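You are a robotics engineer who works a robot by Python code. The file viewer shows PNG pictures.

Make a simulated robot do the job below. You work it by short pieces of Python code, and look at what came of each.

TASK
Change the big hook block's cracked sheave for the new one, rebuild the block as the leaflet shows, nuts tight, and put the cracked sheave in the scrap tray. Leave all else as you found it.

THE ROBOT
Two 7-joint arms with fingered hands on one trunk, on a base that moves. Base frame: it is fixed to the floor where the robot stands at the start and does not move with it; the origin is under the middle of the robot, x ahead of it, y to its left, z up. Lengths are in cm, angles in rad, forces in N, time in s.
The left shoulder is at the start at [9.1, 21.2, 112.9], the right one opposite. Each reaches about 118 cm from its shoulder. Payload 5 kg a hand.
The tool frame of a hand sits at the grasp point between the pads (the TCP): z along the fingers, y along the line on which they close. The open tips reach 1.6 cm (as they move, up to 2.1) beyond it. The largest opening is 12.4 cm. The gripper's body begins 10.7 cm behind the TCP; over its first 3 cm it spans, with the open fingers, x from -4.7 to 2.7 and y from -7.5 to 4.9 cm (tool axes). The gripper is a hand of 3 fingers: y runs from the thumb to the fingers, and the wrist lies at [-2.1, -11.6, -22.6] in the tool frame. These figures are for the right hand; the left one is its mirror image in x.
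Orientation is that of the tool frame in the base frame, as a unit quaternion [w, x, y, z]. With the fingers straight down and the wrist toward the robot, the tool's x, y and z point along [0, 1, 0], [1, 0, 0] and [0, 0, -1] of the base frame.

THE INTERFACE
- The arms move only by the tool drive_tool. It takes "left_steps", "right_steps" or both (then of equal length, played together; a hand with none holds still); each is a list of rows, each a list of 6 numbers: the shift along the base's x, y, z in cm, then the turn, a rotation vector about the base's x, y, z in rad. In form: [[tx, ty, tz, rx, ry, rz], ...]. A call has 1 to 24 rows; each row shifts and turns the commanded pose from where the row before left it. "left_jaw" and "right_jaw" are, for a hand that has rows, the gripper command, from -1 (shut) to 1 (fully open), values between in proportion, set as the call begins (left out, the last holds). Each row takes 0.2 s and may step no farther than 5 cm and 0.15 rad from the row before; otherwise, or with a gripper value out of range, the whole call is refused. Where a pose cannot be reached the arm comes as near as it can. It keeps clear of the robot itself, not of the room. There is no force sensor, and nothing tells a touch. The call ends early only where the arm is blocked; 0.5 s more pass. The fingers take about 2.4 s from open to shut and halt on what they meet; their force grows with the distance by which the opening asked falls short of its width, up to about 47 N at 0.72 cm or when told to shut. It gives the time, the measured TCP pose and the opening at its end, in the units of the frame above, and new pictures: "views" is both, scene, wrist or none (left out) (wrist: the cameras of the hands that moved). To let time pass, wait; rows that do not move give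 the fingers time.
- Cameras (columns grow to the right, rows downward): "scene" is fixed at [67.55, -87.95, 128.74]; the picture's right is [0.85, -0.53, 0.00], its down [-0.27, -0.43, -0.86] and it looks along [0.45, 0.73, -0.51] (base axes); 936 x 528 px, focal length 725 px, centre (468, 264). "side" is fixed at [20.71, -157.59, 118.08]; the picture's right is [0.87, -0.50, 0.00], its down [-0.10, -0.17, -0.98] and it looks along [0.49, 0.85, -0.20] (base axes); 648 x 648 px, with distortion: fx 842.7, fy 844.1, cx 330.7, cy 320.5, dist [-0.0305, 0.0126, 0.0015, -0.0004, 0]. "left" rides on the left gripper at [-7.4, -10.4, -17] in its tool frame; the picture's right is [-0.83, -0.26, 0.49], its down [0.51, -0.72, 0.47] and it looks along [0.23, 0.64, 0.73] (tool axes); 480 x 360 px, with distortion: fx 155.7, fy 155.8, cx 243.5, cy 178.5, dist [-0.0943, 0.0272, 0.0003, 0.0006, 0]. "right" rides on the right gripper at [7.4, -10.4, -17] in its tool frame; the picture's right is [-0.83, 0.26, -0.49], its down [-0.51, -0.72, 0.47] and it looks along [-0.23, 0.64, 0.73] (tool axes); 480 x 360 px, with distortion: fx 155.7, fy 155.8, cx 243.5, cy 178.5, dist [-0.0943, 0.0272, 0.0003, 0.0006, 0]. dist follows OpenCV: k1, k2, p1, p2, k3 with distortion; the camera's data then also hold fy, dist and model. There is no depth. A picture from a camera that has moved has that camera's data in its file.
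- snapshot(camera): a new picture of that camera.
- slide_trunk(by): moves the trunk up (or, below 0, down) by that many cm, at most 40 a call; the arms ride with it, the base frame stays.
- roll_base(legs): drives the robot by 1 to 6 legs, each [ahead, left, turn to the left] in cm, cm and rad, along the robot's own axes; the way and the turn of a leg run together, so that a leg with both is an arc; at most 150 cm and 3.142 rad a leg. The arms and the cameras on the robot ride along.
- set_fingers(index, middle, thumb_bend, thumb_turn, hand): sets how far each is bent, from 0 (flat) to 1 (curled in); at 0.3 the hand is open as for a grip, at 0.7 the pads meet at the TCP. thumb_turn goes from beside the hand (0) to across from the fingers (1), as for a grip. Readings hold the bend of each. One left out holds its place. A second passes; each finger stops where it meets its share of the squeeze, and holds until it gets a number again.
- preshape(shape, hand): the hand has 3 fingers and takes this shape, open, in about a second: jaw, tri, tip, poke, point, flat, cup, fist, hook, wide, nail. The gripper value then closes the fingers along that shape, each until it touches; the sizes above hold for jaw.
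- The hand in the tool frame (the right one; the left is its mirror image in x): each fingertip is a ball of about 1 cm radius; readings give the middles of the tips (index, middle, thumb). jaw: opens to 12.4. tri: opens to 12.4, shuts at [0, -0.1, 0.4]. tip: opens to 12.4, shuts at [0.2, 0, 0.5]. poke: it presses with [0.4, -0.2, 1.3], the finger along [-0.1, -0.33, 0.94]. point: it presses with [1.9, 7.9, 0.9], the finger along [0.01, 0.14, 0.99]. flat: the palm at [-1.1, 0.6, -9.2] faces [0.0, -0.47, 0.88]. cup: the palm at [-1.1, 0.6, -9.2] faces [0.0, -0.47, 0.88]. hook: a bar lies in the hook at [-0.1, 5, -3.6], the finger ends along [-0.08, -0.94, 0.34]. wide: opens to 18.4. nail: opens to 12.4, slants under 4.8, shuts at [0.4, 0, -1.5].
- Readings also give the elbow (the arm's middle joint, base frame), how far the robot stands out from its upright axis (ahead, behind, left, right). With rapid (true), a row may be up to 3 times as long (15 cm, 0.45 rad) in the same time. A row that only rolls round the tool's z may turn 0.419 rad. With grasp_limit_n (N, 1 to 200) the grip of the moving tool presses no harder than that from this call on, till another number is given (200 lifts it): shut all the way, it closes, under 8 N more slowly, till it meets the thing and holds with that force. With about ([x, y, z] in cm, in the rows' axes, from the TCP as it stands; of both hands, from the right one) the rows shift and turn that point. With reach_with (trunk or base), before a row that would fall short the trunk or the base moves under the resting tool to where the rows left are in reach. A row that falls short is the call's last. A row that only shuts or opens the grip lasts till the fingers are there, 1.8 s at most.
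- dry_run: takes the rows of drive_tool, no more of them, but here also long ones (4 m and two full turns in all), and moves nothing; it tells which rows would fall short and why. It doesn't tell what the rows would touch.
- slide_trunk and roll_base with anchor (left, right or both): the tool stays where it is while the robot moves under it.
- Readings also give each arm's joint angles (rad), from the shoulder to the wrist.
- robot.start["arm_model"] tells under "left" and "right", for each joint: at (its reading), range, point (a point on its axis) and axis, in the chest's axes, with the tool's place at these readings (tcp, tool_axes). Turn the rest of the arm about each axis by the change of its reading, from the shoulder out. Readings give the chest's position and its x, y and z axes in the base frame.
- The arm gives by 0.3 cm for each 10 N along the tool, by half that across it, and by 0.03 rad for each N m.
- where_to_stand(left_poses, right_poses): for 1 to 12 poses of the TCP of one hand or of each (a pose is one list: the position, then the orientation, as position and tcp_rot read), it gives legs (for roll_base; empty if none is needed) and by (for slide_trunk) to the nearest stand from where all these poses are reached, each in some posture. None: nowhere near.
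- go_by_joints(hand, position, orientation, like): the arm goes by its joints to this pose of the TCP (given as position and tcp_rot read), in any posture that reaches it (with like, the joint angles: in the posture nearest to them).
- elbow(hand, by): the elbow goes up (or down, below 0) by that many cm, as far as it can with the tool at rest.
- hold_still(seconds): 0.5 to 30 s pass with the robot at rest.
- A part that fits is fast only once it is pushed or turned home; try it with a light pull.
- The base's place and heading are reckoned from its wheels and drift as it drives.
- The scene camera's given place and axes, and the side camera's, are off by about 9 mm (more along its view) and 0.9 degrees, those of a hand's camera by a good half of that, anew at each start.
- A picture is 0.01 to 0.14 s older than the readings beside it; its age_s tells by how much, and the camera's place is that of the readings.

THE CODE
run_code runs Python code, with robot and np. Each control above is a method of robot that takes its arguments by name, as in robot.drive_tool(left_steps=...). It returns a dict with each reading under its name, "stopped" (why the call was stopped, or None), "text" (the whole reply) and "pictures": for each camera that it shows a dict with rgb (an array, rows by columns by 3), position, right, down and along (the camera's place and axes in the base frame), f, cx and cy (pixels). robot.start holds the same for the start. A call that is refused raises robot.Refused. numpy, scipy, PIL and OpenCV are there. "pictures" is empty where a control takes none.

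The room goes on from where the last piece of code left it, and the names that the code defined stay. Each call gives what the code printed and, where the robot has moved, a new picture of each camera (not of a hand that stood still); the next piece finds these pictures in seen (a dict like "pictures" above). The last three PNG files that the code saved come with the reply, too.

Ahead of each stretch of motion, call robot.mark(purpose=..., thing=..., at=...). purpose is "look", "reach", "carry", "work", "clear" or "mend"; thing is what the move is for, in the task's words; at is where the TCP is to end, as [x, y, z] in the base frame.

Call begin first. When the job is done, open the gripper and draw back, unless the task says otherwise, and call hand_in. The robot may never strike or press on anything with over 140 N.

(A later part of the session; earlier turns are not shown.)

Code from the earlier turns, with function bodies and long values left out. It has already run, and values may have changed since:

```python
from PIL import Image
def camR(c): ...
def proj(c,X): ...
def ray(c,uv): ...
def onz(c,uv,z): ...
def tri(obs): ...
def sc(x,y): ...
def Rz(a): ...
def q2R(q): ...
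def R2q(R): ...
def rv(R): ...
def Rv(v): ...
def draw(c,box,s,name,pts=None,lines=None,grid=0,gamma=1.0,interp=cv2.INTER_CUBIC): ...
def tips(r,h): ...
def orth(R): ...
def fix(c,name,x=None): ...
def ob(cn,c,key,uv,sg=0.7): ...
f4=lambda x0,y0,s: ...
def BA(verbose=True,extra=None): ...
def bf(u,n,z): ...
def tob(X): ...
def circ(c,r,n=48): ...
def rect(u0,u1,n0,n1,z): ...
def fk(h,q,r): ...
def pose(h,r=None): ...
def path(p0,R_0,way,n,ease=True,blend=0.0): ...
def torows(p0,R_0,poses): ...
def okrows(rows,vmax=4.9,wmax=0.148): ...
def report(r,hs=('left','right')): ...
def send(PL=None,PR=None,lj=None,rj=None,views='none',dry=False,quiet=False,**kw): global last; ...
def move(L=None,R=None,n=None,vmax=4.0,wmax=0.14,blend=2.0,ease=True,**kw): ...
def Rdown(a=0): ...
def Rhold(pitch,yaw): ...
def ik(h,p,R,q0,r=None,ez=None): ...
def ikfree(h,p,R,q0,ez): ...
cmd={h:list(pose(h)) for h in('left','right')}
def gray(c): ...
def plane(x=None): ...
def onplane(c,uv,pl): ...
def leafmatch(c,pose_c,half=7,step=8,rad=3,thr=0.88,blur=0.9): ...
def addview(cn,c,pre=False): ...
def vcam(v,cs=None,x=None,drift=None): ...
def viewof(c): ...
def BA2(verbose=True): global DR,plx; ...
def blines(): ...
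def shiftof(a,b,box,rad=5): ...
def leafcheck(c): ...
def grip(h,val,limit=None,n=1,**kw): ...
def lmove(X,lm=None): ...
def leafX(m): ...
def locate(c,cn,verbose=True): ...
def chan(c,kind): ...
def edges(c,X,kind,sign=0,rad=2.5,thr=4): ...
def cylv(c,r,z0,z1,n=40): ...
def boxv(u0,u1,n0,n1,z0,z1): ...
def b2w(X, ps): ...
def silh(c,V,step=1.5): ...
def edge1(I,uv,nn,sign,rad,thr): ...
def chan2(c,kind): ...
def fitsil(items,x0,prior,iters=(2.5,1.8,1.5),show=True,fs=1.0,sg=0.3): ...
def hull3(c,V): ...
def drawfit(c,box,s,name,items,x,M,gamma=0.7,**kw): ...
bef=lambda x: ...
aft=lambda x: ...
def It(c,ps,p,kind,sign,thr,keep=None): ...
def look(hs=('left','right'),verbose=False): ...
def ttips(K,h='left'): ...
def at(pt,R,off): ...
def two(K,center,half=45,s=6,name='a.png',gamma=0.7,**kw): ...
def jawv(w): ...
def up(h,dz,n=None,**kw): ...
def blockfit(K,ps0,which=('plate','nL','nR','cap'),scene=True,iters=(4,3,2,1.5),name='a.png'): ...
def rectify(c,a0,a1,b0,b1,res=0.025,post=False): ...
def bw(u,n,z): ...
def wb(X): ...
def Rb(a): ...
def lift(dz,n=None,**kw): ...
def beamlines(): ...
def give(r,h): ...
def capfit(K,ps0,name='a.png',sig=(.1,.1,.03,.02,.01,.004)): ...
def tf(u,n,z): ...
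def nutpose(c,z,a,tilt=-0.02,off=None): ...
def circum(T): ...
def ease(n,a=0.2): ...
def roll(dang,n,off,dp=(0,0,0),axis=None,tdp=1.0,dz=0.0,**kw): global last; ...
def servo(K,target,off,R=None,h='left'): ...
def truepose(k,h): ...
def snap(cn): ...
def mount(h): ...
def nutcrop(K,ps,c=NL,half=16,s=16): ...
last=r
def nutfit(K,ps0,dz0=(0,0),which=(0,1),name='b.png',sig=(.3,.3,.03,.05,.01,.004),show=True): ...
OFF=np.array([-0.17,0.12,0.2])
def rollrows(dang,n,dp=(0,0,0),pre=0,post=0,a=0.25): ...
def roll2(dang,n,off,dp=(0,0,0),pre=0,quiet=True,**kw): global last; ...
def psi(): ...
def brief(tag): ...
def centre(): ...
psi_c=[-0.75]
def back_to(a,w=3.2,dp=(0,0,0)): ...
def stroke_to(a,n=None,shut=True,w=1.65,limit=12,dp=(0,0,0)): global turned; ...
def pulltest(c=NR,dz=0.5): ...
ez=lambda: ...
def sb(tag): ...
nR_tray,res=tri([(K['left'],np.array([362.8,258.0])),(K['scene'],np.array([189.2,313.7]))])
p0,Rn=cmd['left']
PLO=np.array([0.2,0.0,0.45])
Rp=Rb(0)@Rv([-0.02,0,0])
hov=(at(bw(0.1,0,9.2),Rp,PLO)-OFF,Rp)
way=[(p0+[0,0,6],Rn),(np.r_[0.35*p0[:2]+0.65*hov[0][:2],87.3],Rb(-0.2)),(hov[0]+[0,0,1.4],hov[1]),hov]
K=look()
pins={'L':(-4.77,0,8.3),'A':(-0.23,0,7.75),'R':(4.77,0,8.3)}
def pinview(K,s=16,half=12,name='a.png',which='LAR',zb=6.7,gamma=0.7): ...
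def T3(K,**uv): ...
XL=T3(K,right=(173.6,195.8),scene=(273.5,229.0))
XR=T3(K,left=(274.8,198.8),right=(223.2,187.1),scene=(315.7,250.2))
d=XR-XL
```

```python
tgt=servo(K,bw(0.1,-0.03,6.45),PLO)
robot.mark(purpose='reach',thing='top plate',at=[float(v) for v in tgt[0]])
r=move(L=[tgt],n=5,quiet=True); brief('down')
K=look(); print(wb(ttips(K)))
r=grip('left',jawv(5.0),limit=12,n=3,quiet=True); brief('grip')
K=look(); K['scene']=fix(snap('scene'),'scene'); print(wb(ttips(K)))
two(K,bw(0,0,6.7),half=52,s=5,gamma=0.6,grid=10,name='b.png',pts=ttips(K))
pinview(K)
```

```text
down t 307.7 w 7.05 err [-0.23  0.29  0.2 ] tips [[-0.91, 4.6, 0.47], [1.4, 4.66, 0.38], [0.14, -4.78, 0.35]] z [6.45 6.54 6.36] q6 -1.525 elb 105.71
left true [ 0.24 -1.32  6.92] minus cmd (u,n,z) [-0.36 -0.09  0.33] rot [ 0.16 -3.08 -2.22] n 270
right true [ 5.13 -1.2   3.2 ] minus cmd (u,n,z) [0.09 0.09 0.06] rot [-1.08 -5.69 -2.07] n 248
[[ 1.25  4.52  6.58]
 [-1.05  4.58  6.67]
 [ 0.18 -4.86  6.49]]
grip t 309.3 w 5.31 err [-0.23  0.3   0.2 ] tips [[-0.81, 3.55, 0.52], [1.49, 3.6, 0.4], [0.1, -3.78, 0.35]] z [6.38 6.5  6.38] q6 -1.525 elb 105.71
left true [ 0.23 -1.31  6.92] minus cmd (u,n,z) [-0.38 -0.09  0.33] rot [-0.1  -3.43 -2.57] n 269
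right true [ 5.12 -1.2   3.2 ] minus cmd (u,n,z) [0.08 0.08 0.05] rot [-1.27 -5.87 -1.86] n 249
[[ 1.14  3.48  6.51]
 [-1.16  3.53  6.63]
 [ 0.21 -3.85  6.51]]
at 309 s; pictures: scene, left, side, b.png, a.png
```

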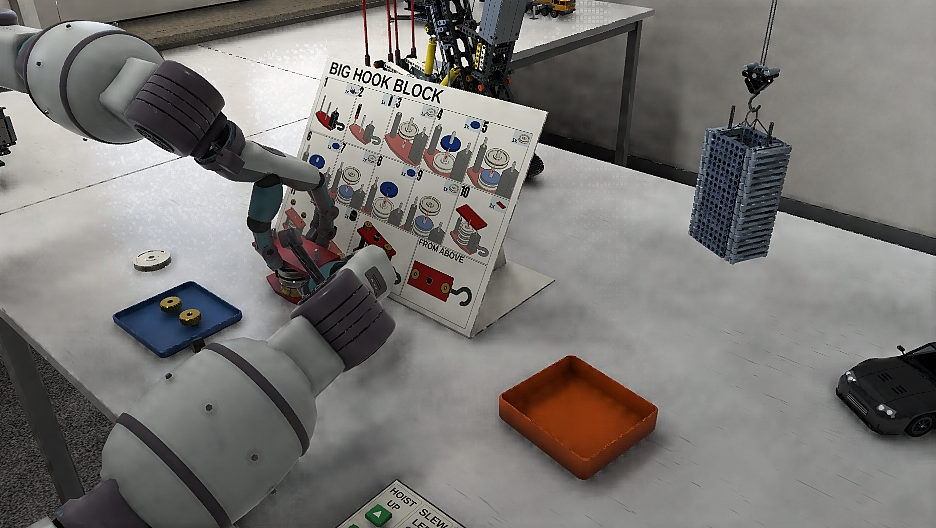

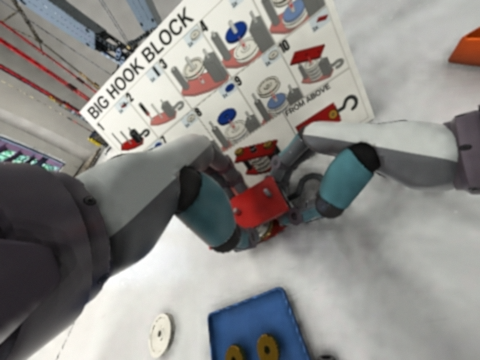

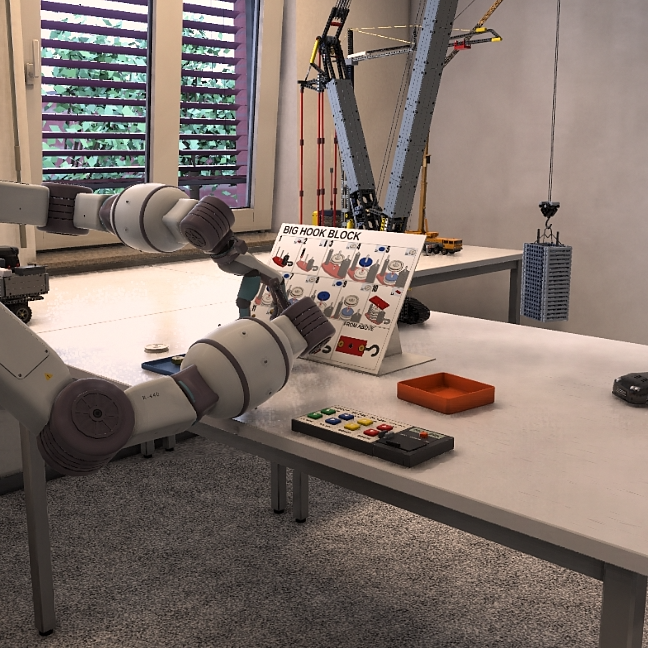

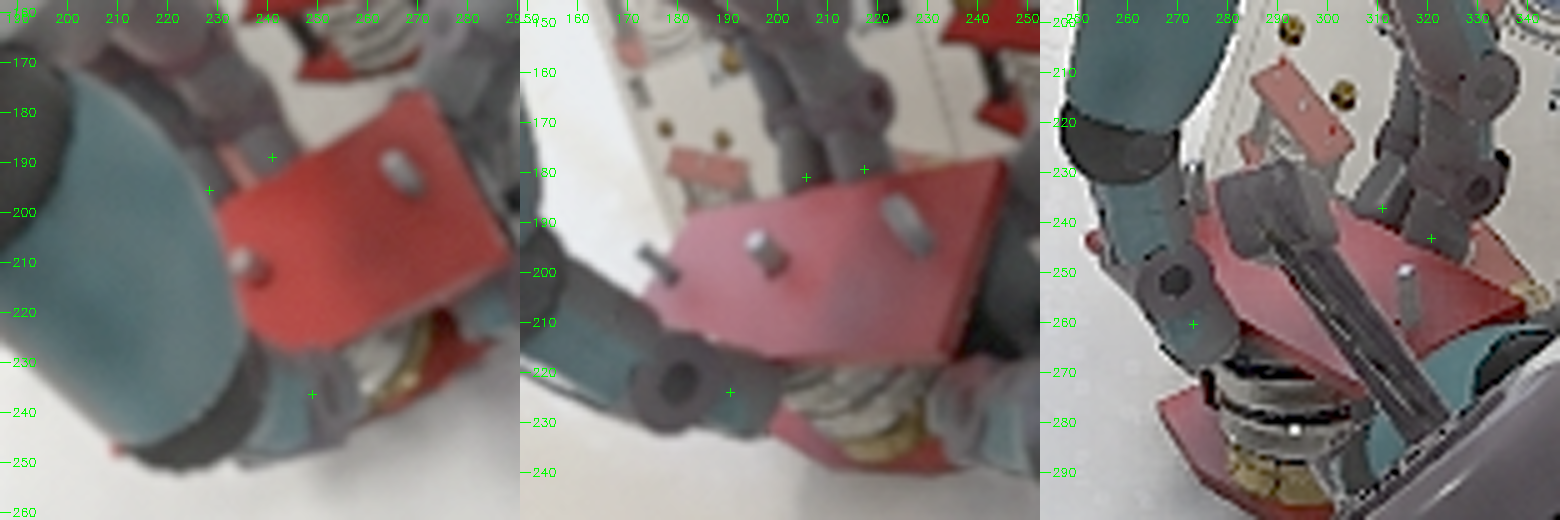

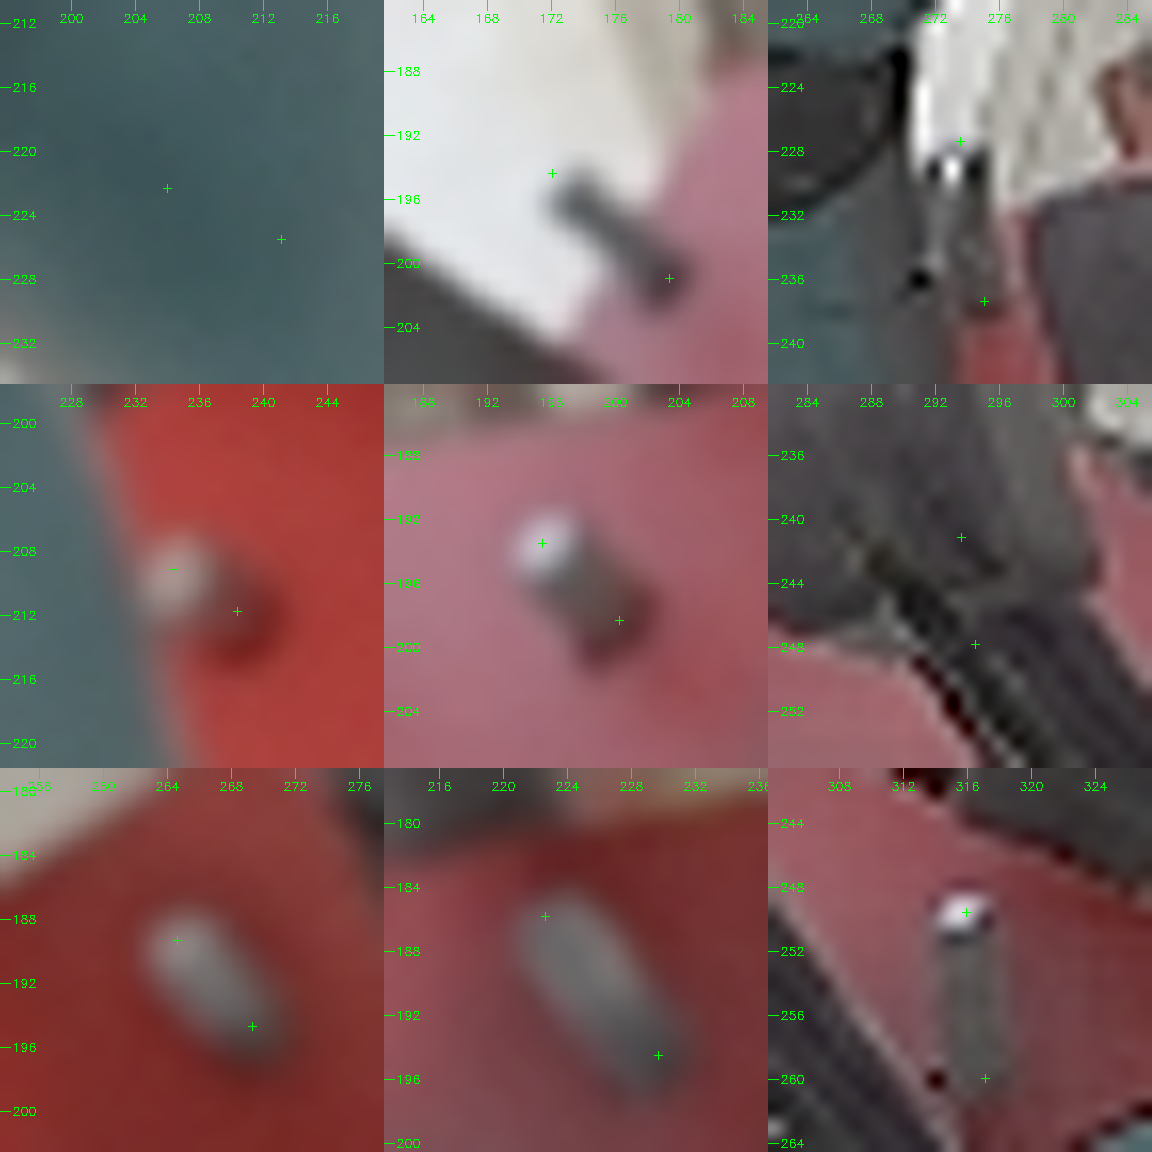

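```python
Kplate_on=K; plate_on=[x.copy() for x in cmd['left']]; plate_tips=np.array(last['left_fingertips'])
p0,Rp=cmd['left']; p0=p0.copy()
robot.mark(purpose='carry',thing='top plate',at=[77.5,1.2,77.4])
r=send(PL=[(p0+[0,0,z],Rp) for z in (0.2,0.5,0.85,1.2,1.55,1.9,2.3,2.6,2.8)],quiet=True); brief('lift')
K=look(); K['scene']=fix(snap('scene'),'scene'); print(wb(ttips(K)))
two(K,bw(0,0,7.5),half=52,s=5,gamma=0.6,grid=10,name='b.png')
Kplate_off=K; plate_off=[x.copy() for x in cmd['left']]
```

```text
lift t 311.6 w 5.29 err [-0.29  0.38  0.25] tips [[-0.75, 3.49, 0.39], [1.49, 3.6, 0.4], [-0.11, -3.75, 0.36]] z [9.35 9.34 9.22] q6 -1.557 elb 106.83
left true [ 0.26 -1.4   9.72] minus cmd (u,n,z) [-0.35 -0.17  0.33] rot [-0.35 -2.53 -2.5 ] n 250
right true [ 5.13 -1.18  3.17] minus cmd (u,n,z) [0.09 0.1  0.02] rot [-3.14 -3.81 -2.46] n 244
[[ 1.09  3.32  9.44]
 [-1.15  3.43  9.43]
 [ 0.43 -3.92  9.3 ]]
at 312 s; pictures: scene, left, side, b.png
```

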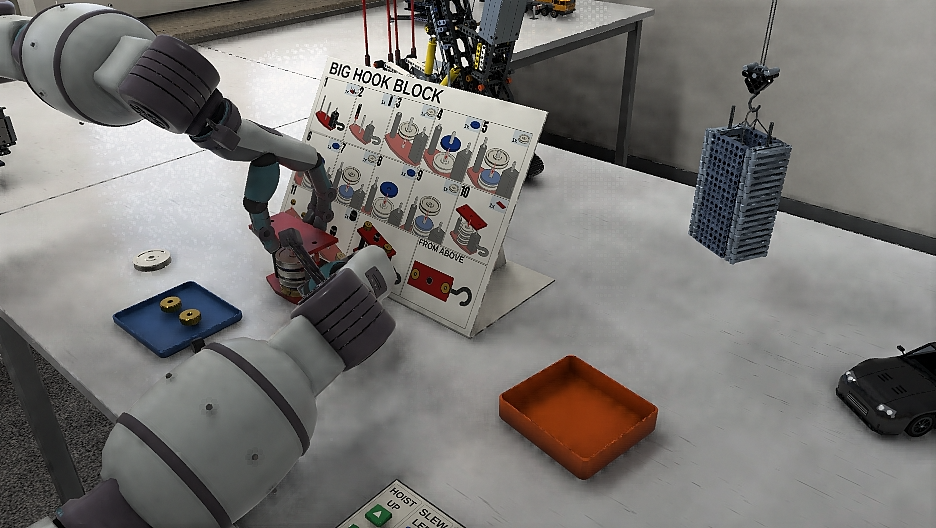

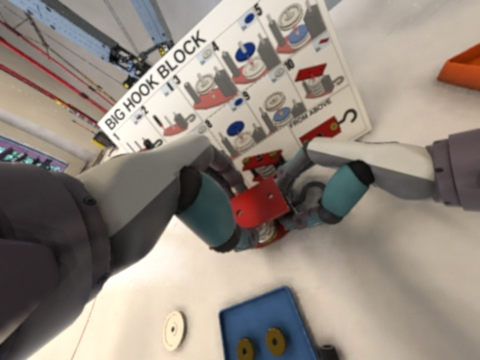

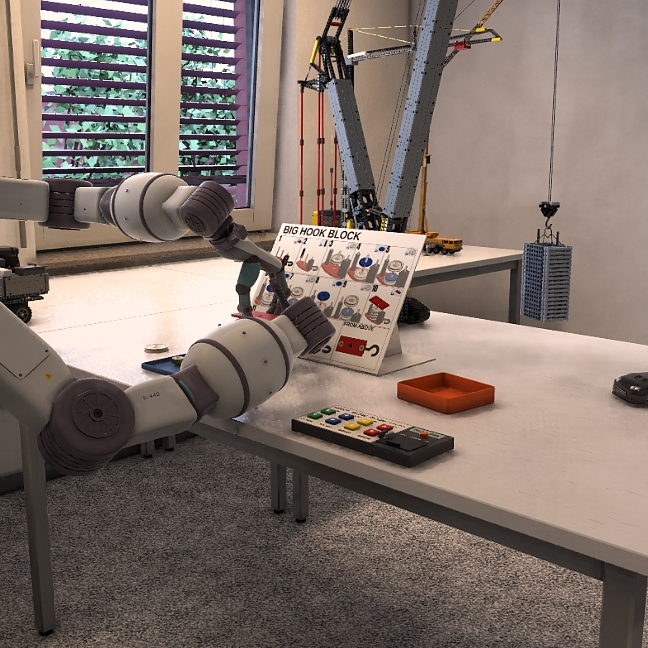

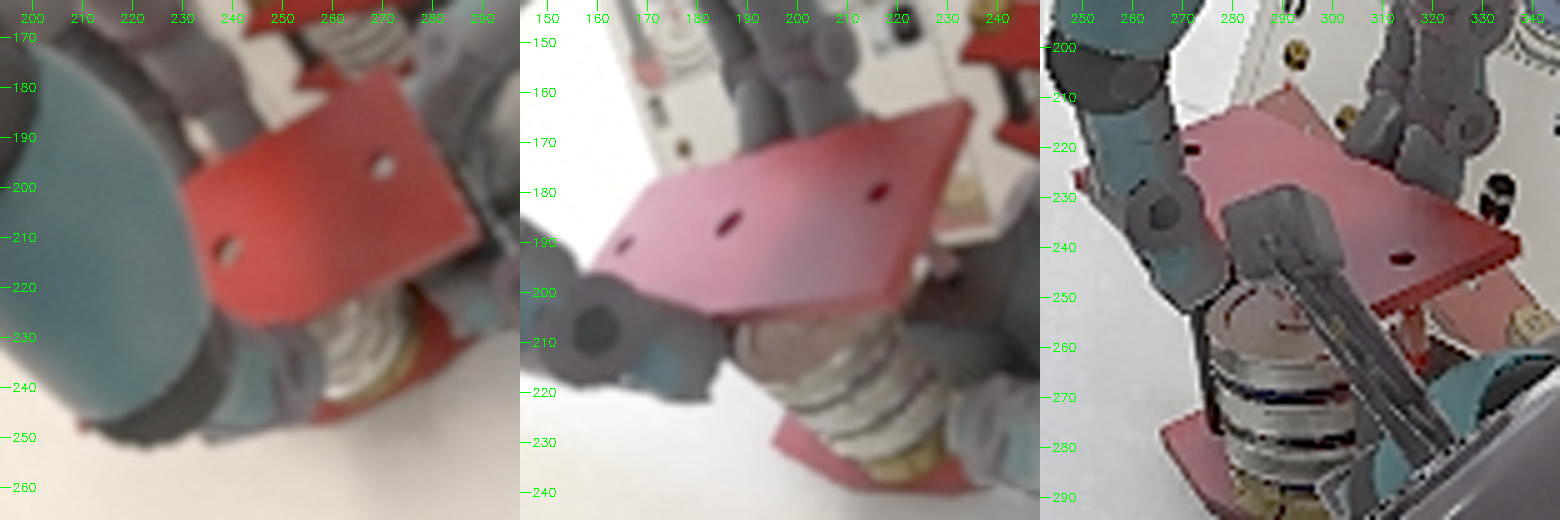

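```python
uvL=proj(K['left'],np.array([76.95,3.45,76.78]))[0]; uvS=proj(K['scene'],np.array([76.95,3.45,76.78]))[0]; print(uvL,uvS)
two({h:K[h] for h in('left','scene')},np.array([76.95,3.45,76.78]),half=18,s=14,grid=5,pts=np.array([[76.95,3.45,76.78],nR_tray]),name='a.png')
nL_tray=onz(K['scene'],np.array([170.3,300.0]),76.78); print(nL_tray)
mid=(np.array([76.95,3.45,76.78])+nR_tray)/2
un=bw(0,1,0)-bw(0,0,0); uu=bw(1,0,0)-bw(0,0,0)
pc_now=bw(0.1,-0.03,6.15)   # plate underside centre when it was on the block
d=(mid-0.2*un)-pc_now
tgt=(plate_on[0]+d+[0,0,0.12],plate_on[1]); print(tgt[0],d)
p0=cmd['left'][0].copy()
way=[(p0+[-3,0.2,0.5],Rp),(np.r_[tgt[0][:2]+[1.2,-0.1],84.2],Rp),(np.r_[tgt[0][:2],80.0],Rp),tgt]
move(L=way,n=13,blend=2.0,dry=True)
```

```text
[243.92 352.01] [169.07 301.47]
[77.17  3.74 76.78]
[77.74  0.6  77.37] [-16.42   1.79  -4.49]
every row is in reach
left fingertips at the last pose, as now bent (base frame): [[81.1, 1.1, 77.1], [80.5, 3.4, 77.3], [73.9, -0.2, 77.2]]
at 312 s; pictures: scene, side, a.png
```

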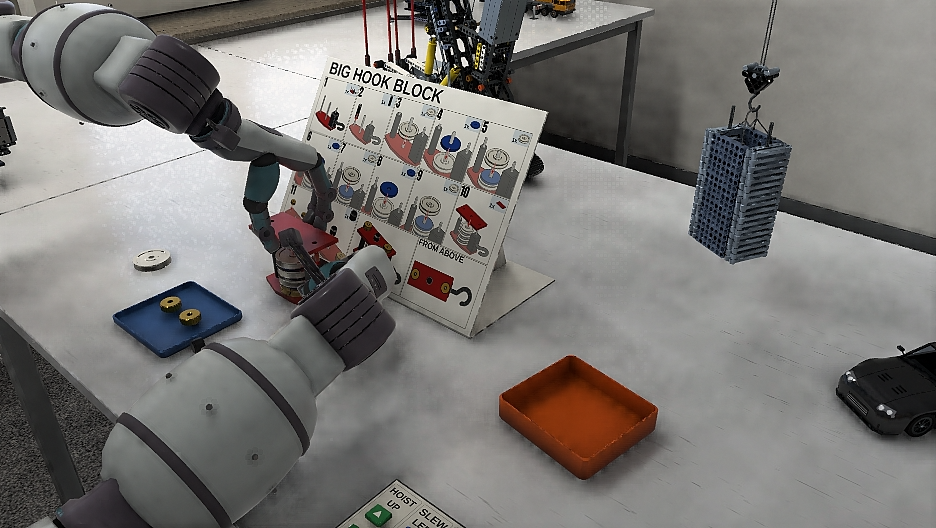

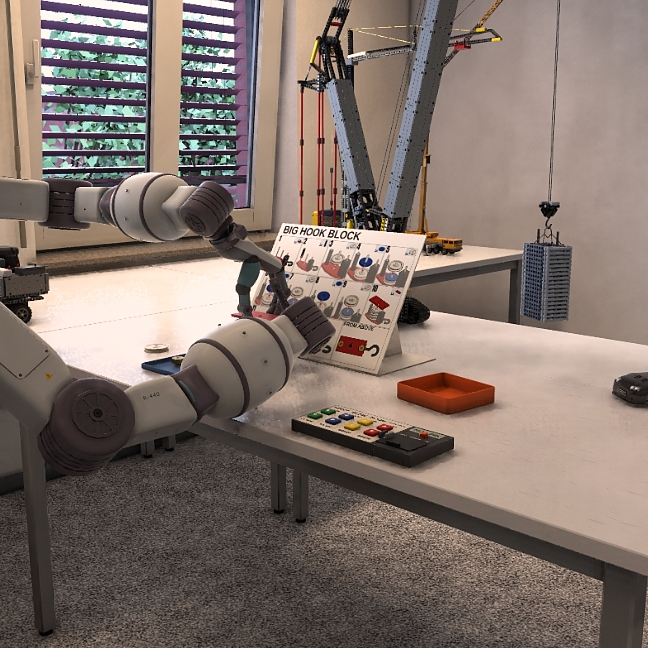

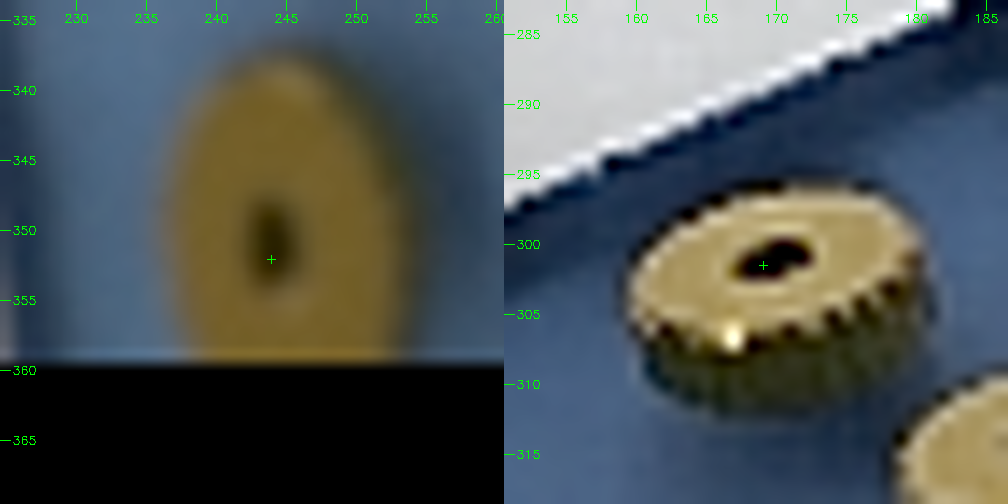

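```python
nL_tray=T3(K,left=(243.9,350.9),scene=(169.8,301.0))
robot.mark(purpose='carry',thing='top plate',at=[float(v) for v in tgt[0]])
r=move(L=way,n=14,blend=2.0)
K=look(); K['scene']=fix(snap('scene'),'scene'); print(ttips(K))
two({h:K[h] for h in('left','scene')},mid,half=65,s=6,gamma=0.7,grid=10,name='b.png',pts=np.array([nL_tray,nR_tray]))
```

```text
[77.06  3.43 76.82] blk [ -8.5  -15.09   1.58] [[-0.0, 0.1], [0.1, 0.0]]
t 314.6 stopped None
left pos [77.46  0.89 77.64] blk [ -6.41 -16.53   2.49] err [-0.28  0.29  0.27] rot err(mrad) [ 0.95 -3.36 -2.95] w 5.28 
   tips [[-0.75, 3.49, 0.39], [1.55, 3.68, 0.57], [0.03, -3.71, 0.35]] bend [0.53, 0.53, 0.53, 1.0] elb [60.11, 43.17, 102.16] q [1.911, 0.557, -1.593, 2.082, 0.66, -1.702, 1.778]
left true [ -6.44 -16.46   2.48] minus cmd (u,n,z) [-0.4  -0.11  0.26] rot [ 1.18 -2.68 -2.7 ] n 151
right true [ 5.14 -1.19  3.17] minus cmd (u,n,z) [0.1  0.09 0.02] rot [-2.68 -3.43 -2.17] n 283
[[81.08  1.19 77.3 ]
 [80.63  3.46 77.15]
 [73.95 -0.05 77.21]]
at 315 s; pictures: scene, left, side, b.png
```

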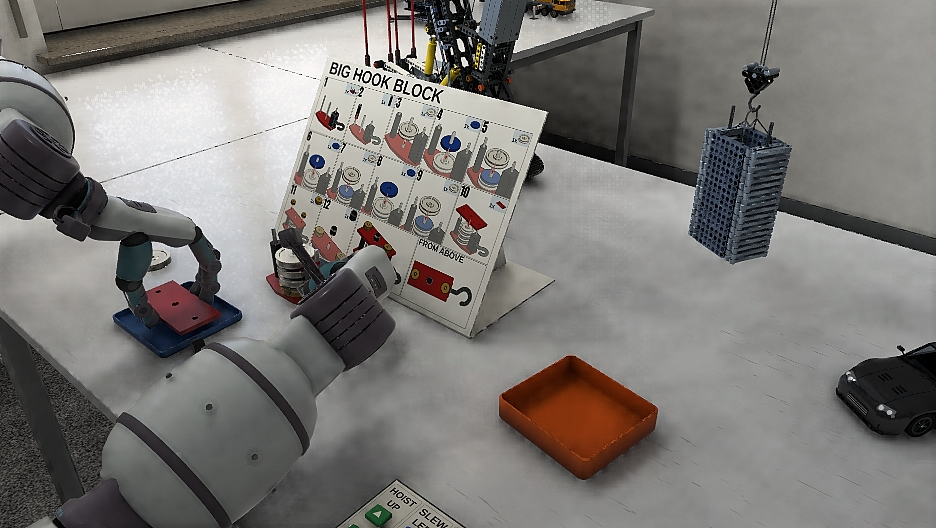

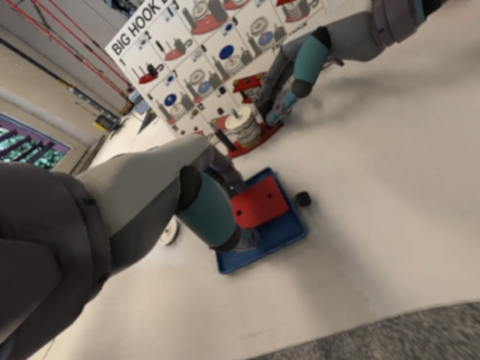

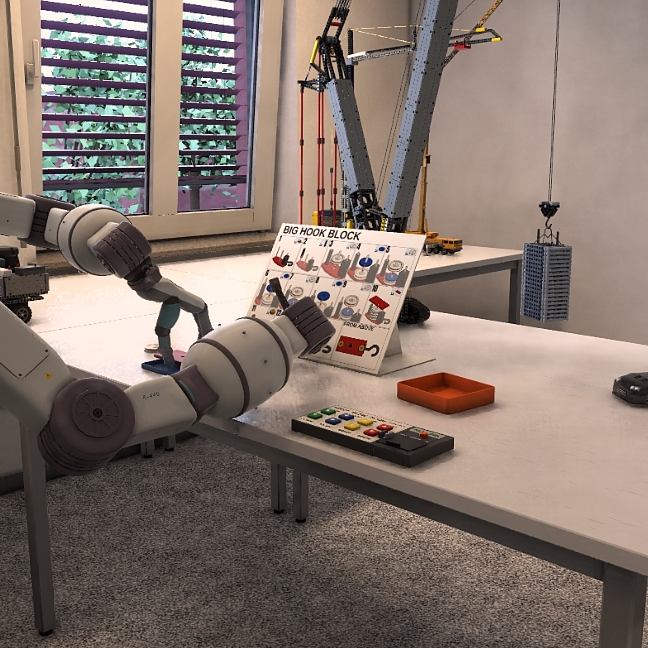

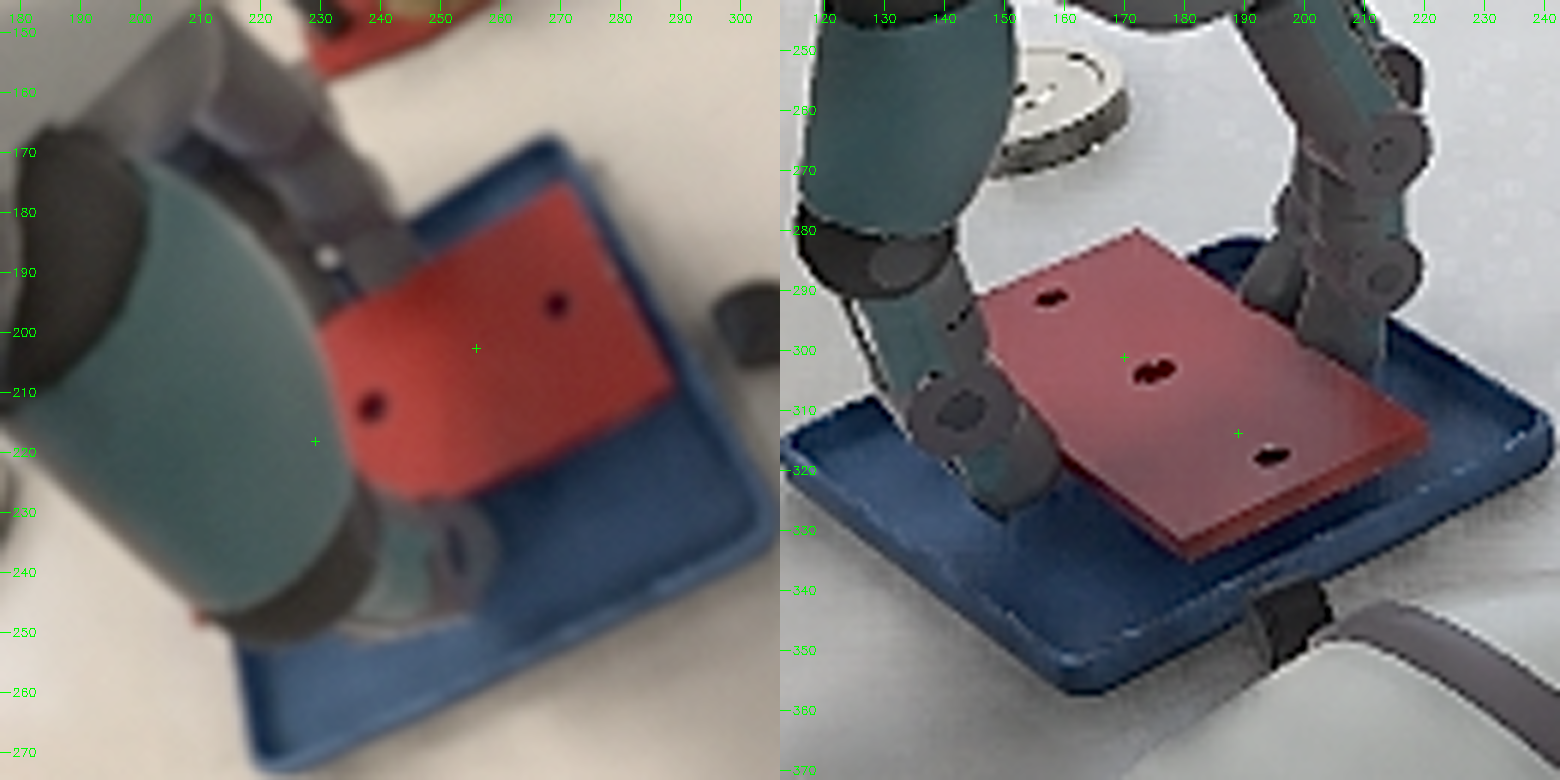

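```python
hA=T3(K,left=(238.5,212.5),scene=(174.8,303.5)); hR=T3(K,left=(269.3,195.3),scene=(194.5,317.6))
Kstack=K
a=two(K,bw(-0.23,0,3.5),half=37,s=7,gamma=0.8,grid=10,name='a.png')
zs=[0.55,1.55,1.9,2.9,3.25,4.25,4.6,5.6]
ims=[]
for h in('right','scene'):
    ims.append(two({h:K[h]},bw(-0.23,0,3.7),half=36,s=11,gamma=0.8,grid=10,name=None))
Image.fromarray(np.hstack(ims)).save('b.png')
```

```text
[77.36  1.49 77.37] blk [ -6.55 -15.35   2.14] [[-0.1, -0.2], [-0.1, 0.2]]
[78.75 -3.3  77.38] blk [ -1.56 -15.36   2.19] [[-0.1, -0.2], [-0.1, 0.1]]
at 315 s; pictures: a.png, b.png
```

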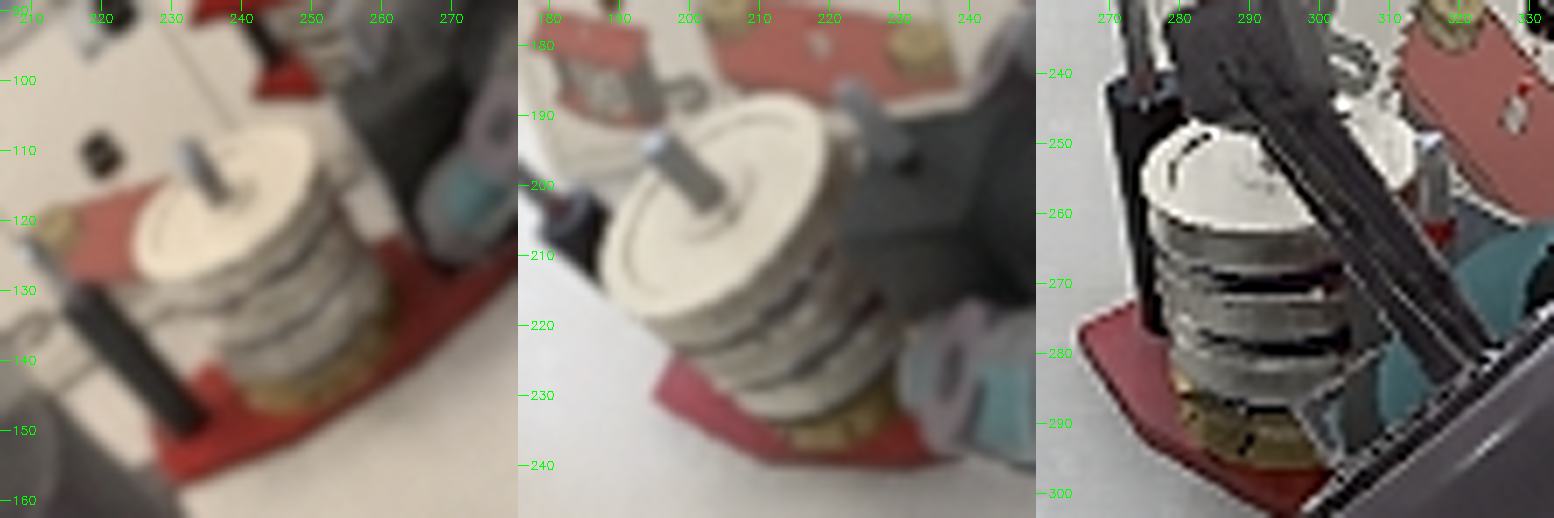

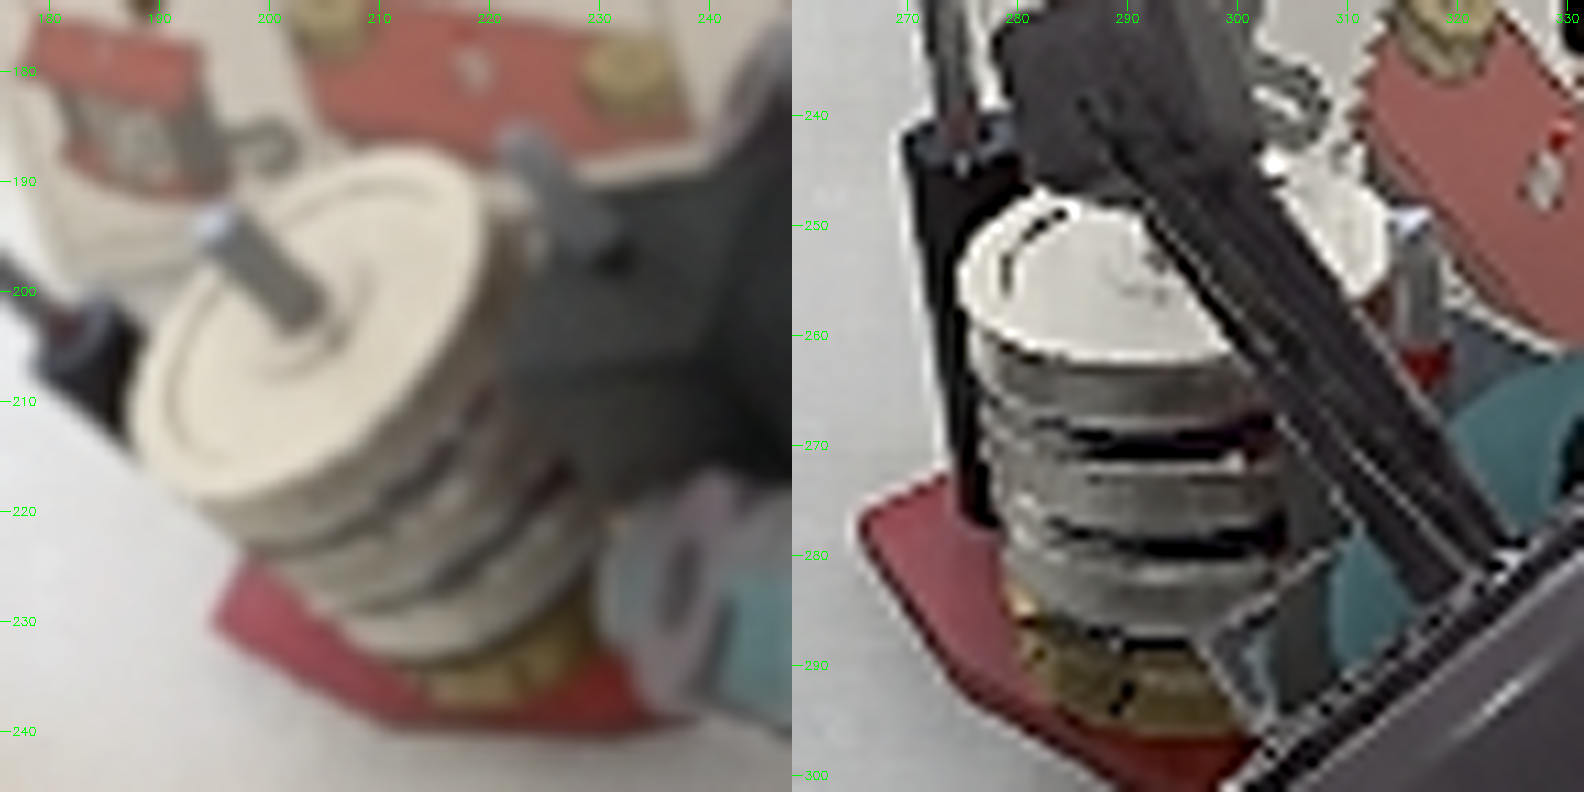

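```python
def arc(c,r,a0,a1,n=30):
    t=np.linspace(a0,a1,n); return np.array(c)+np.c_[r*np.cos(t),r*np.sin(t),0*t]
def stackview(K,tops,th=1.0,r=2.6,c=(-0.25,-0.03),name='b.png',half=34,s=8):
    ims=[]
    for h in K:
        d=K[h]['position']-bw(*c,0); a=np.arctan2(d[1],d[0])
        ln=[circ(bw(*c,tops[0]),r)]+[arc(bw(*c,z),r,a-1.5,a-0.6) for z in tops[1:]]+[arc(bw(*c,z-th),r,a-1.5,a-0.6) for z in tops]
        ims.append(two({h:K[h]},bw(-0.23,0,3.7),half=half,s=s,gamma=0.8,name=None,lines=ln))
    Image.fromarray(np.hstack(ims)).save(name)
X=T3(K,left=(237.5,116.8),right=(202.8,201.8))
stackview(K,[5.9,4.45,3.0,1.55])
```

```text
[93.77 -0.41 81.13] blk [-0.16 -0.14  6.  ] [[-0.2, -0.1], [0.2, 0.3]]
at 315 s; pictures: b.png
```

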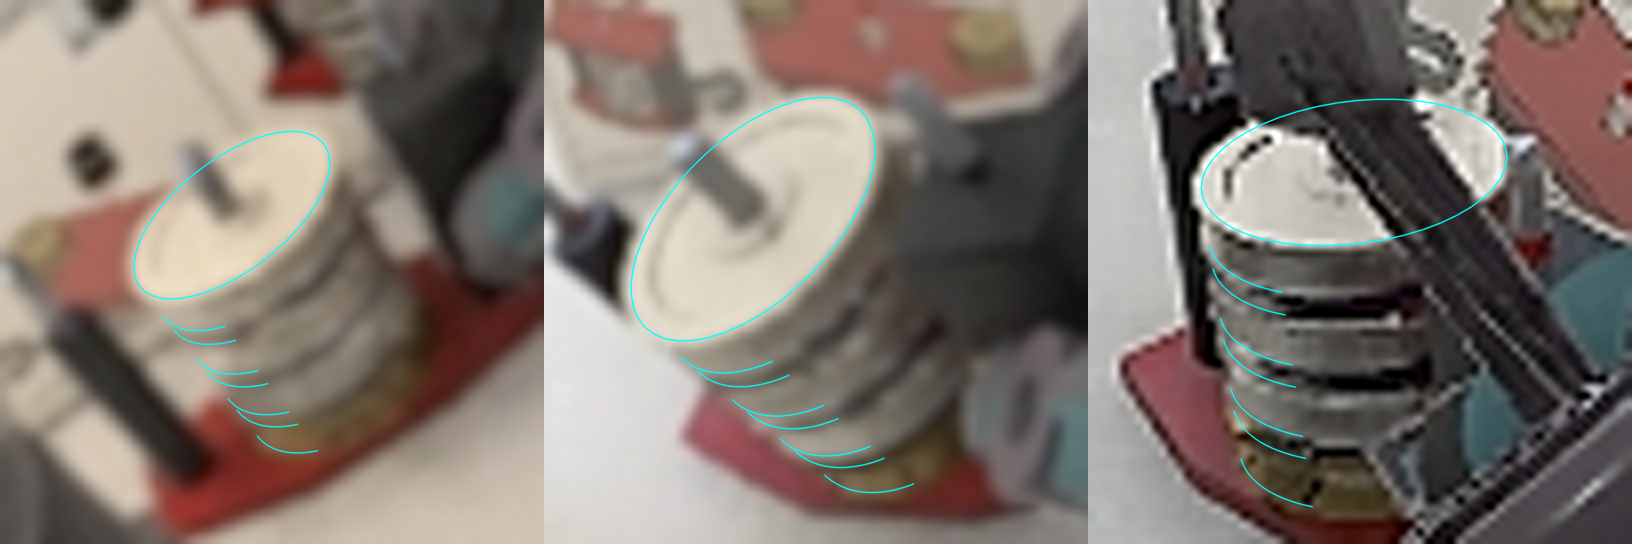

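```python
r=up('left',-0.06,n=1,quiet=True)
robot.mark(purpose='clear',thing='top plate',at=[float(v) for v in cmd['left'][0]+[0,0,2]])
plate_tray=[x.copy() for x in cmd['left']]
r=grip('left',jawv(6.4),n=2,quiet=True); brief('open')
p0=cmd['left'][0].copy()
r=send(PL=[(p0+[0,0,z],Rp) for z in (0.4,1.1,2.2)],quiet=True)
SHO=np.array([0.25,0.0,0.43]); AX=(-0.24,-0.05)
OFF0=np.array([-0.2,0.35,0.3])
hov=(at(bw(*AX,7.6),Rp,SHO)-OFF0,Rp)
robot.mark(purpose='reach',thing='sheaves above the cracked one',at=[float(v) for v in hov[0]-[0,0,4.9]])
way=[(p0+[0,0,6.5],Rp),(np.r_[0.4*p0[:2]+0.6*hov[0][:2],86.0],Rp),(hov[0]+[0,0,2.6],Rp),hov]
r=move(L=way,n=12,blend=1.5,lj=jawv(7.2))
K=look(); K['scene']=fix(snap('scene'),'scene'); print(wb(ttips(K)))
two(K,bw(0,0,5.5),half=52,s=5,gamma=0.7,grid=10,name='b.png',lines=[circ(bw(*AX,5.9),2.68)])
```

```text
open t 316.4 w 6.37 err [-0.27  0.58  0.24] tips [[-0.89, 4.06, 0.43], [1.57, 4.1, 0.47], [-0.04, -4.34, 0.38]] z [1.98 1.94 1.85] q6 -1.7 elb 102.42
t 320.3 stopped None
left pos [93.8  -0.59 83.11] blk [-0.07 -1.39  7.96] err [-0.31  0.32  0.26] rot err(mrad) [-0.65 -2.16 -2.95] w 7.07 
   tips [[-0.89, 4.6, 0.58], [1.56, 4.63, 0.54], [0.0, -4.7, 0.38]] bend [0.47, 0.47, 0.48, 1.0] elb [63.32, 38.47, 105.9] q [2.005, 0.44, -1.517, 1.669, 0.763, -1.536, 1.515]
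left true [-0.12 -1.36  7.97] minus cmd (u,n,z) [-0.44 -0.17  0.27] rot [-0.09 -2.69 -2.32] n 259
right true [ 5.11 -1.19  3.19] minus cmd (u,n,z) [0.07 0.09 0.05] rot [-1.29 -6.01 -1.99] n 251
[[ 0.87  4.47  7.52]
 [-1.58  4.5   7.56]
 [-0.04 -4.83  7.51]]
at 320 s; pictures: scene, left, side, b.png
```

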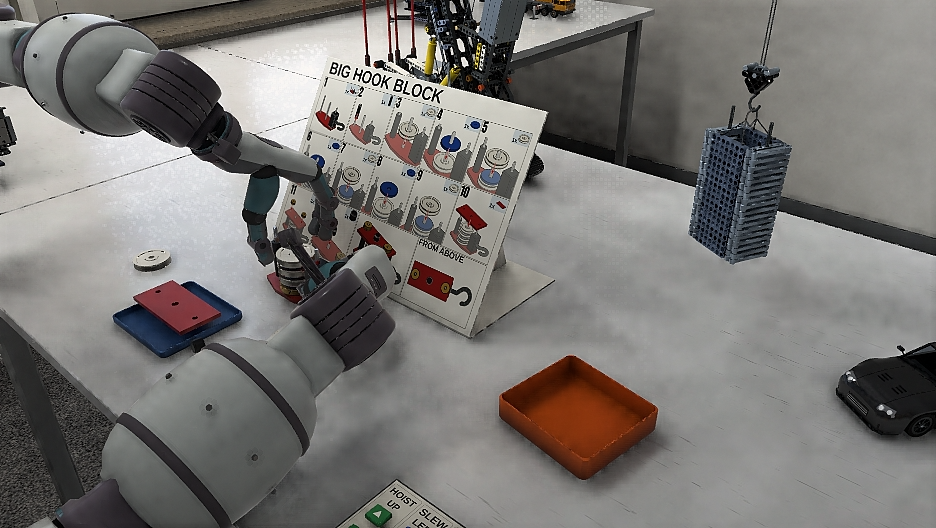

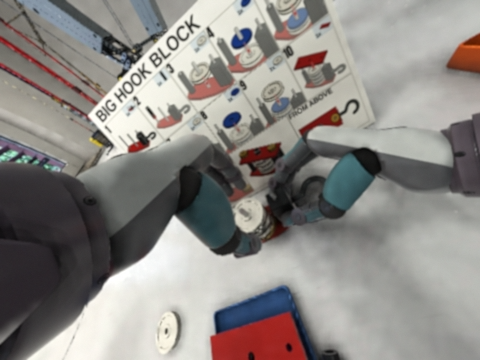

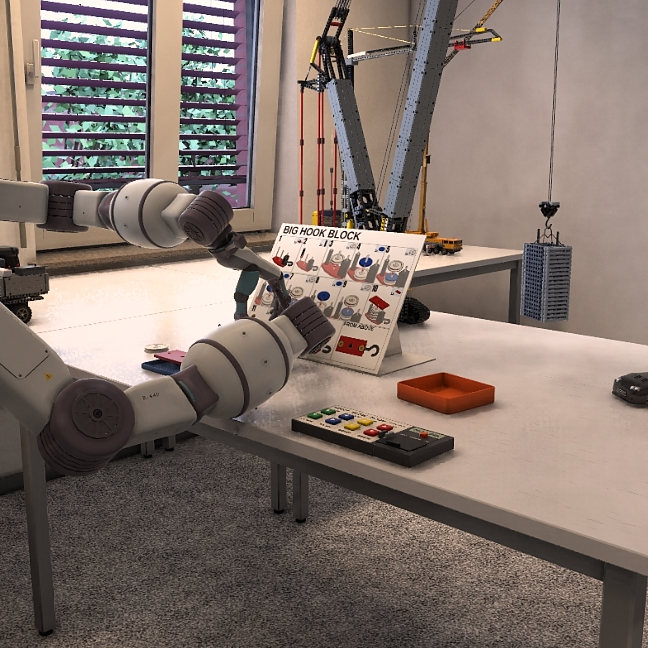

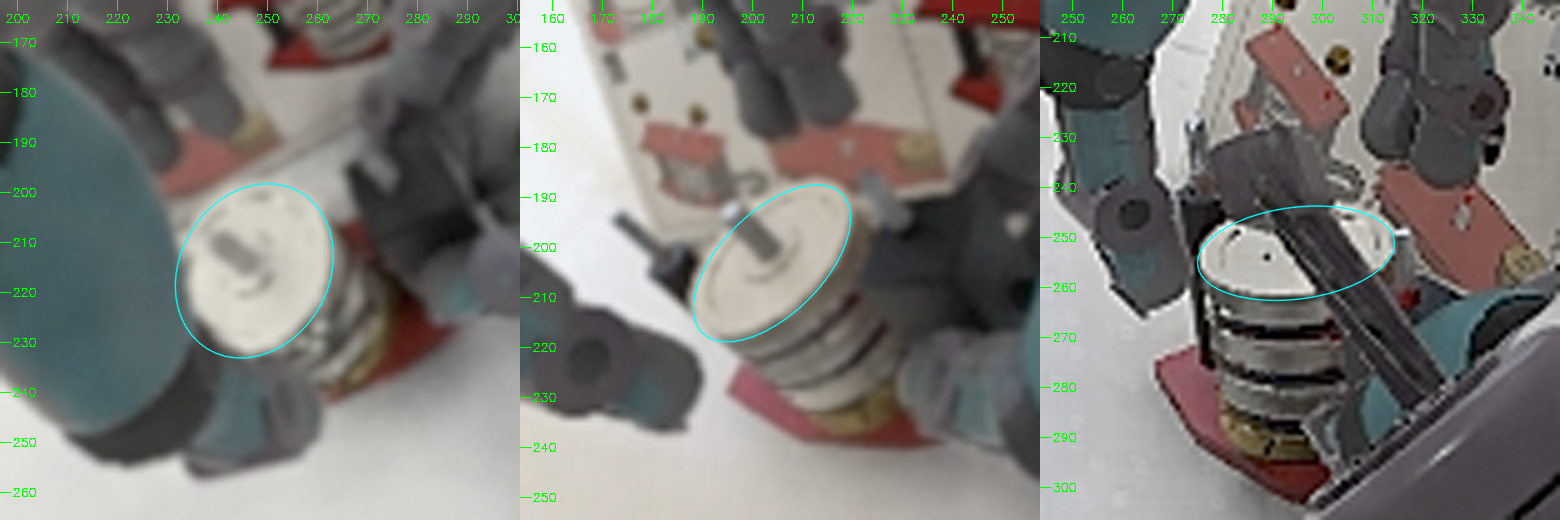

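```python
tgt=(cmd['left'][0]+0.05*uu+0.1*un+[0,0,-4.87],Rp)
r=move(L=[tgt],n=7,quiet=True); brief('down')
K=look(); K['scene']=fix(snap('scene'),'scene'); print(wb(ttips(K)))
two(K,bw(0,0,3.5),half=52,s=5,gamma=0.7,grid=10,name='b.png',pts=ttips(K),lines=[circ(bw(*AX,5.9),2.68)])
```

```text
down t 322.2 w 7.07 err [-0.17  0.26  0.23] tips [[-0.89, 4.6, 0.58], [1.56, 4.63, 0.54], [0.0, -4.7, 0.38]] z [2.61 2.65 2.6 ] q6 -1.487 elb 103.54
left true [ 0.08 -1.15  3.08] minus cmd (u,n,z) [-0.3  -0.05  0.25] rot [ 0.42 -3.25 -2.46] n 277
right true [ 5.11 -1.19  3.17] minus cmd (u,n,z) [0.07 0.09 0.03] rot [-1.93 -5.93 -2.27] n 262
[[ 1.09  4.71  2.63]
 [-1.36  4.74  2.67]
 [ 0.18 -4.59  2.62]]
at 322 s; pictures: scene, left, side, b.png
```

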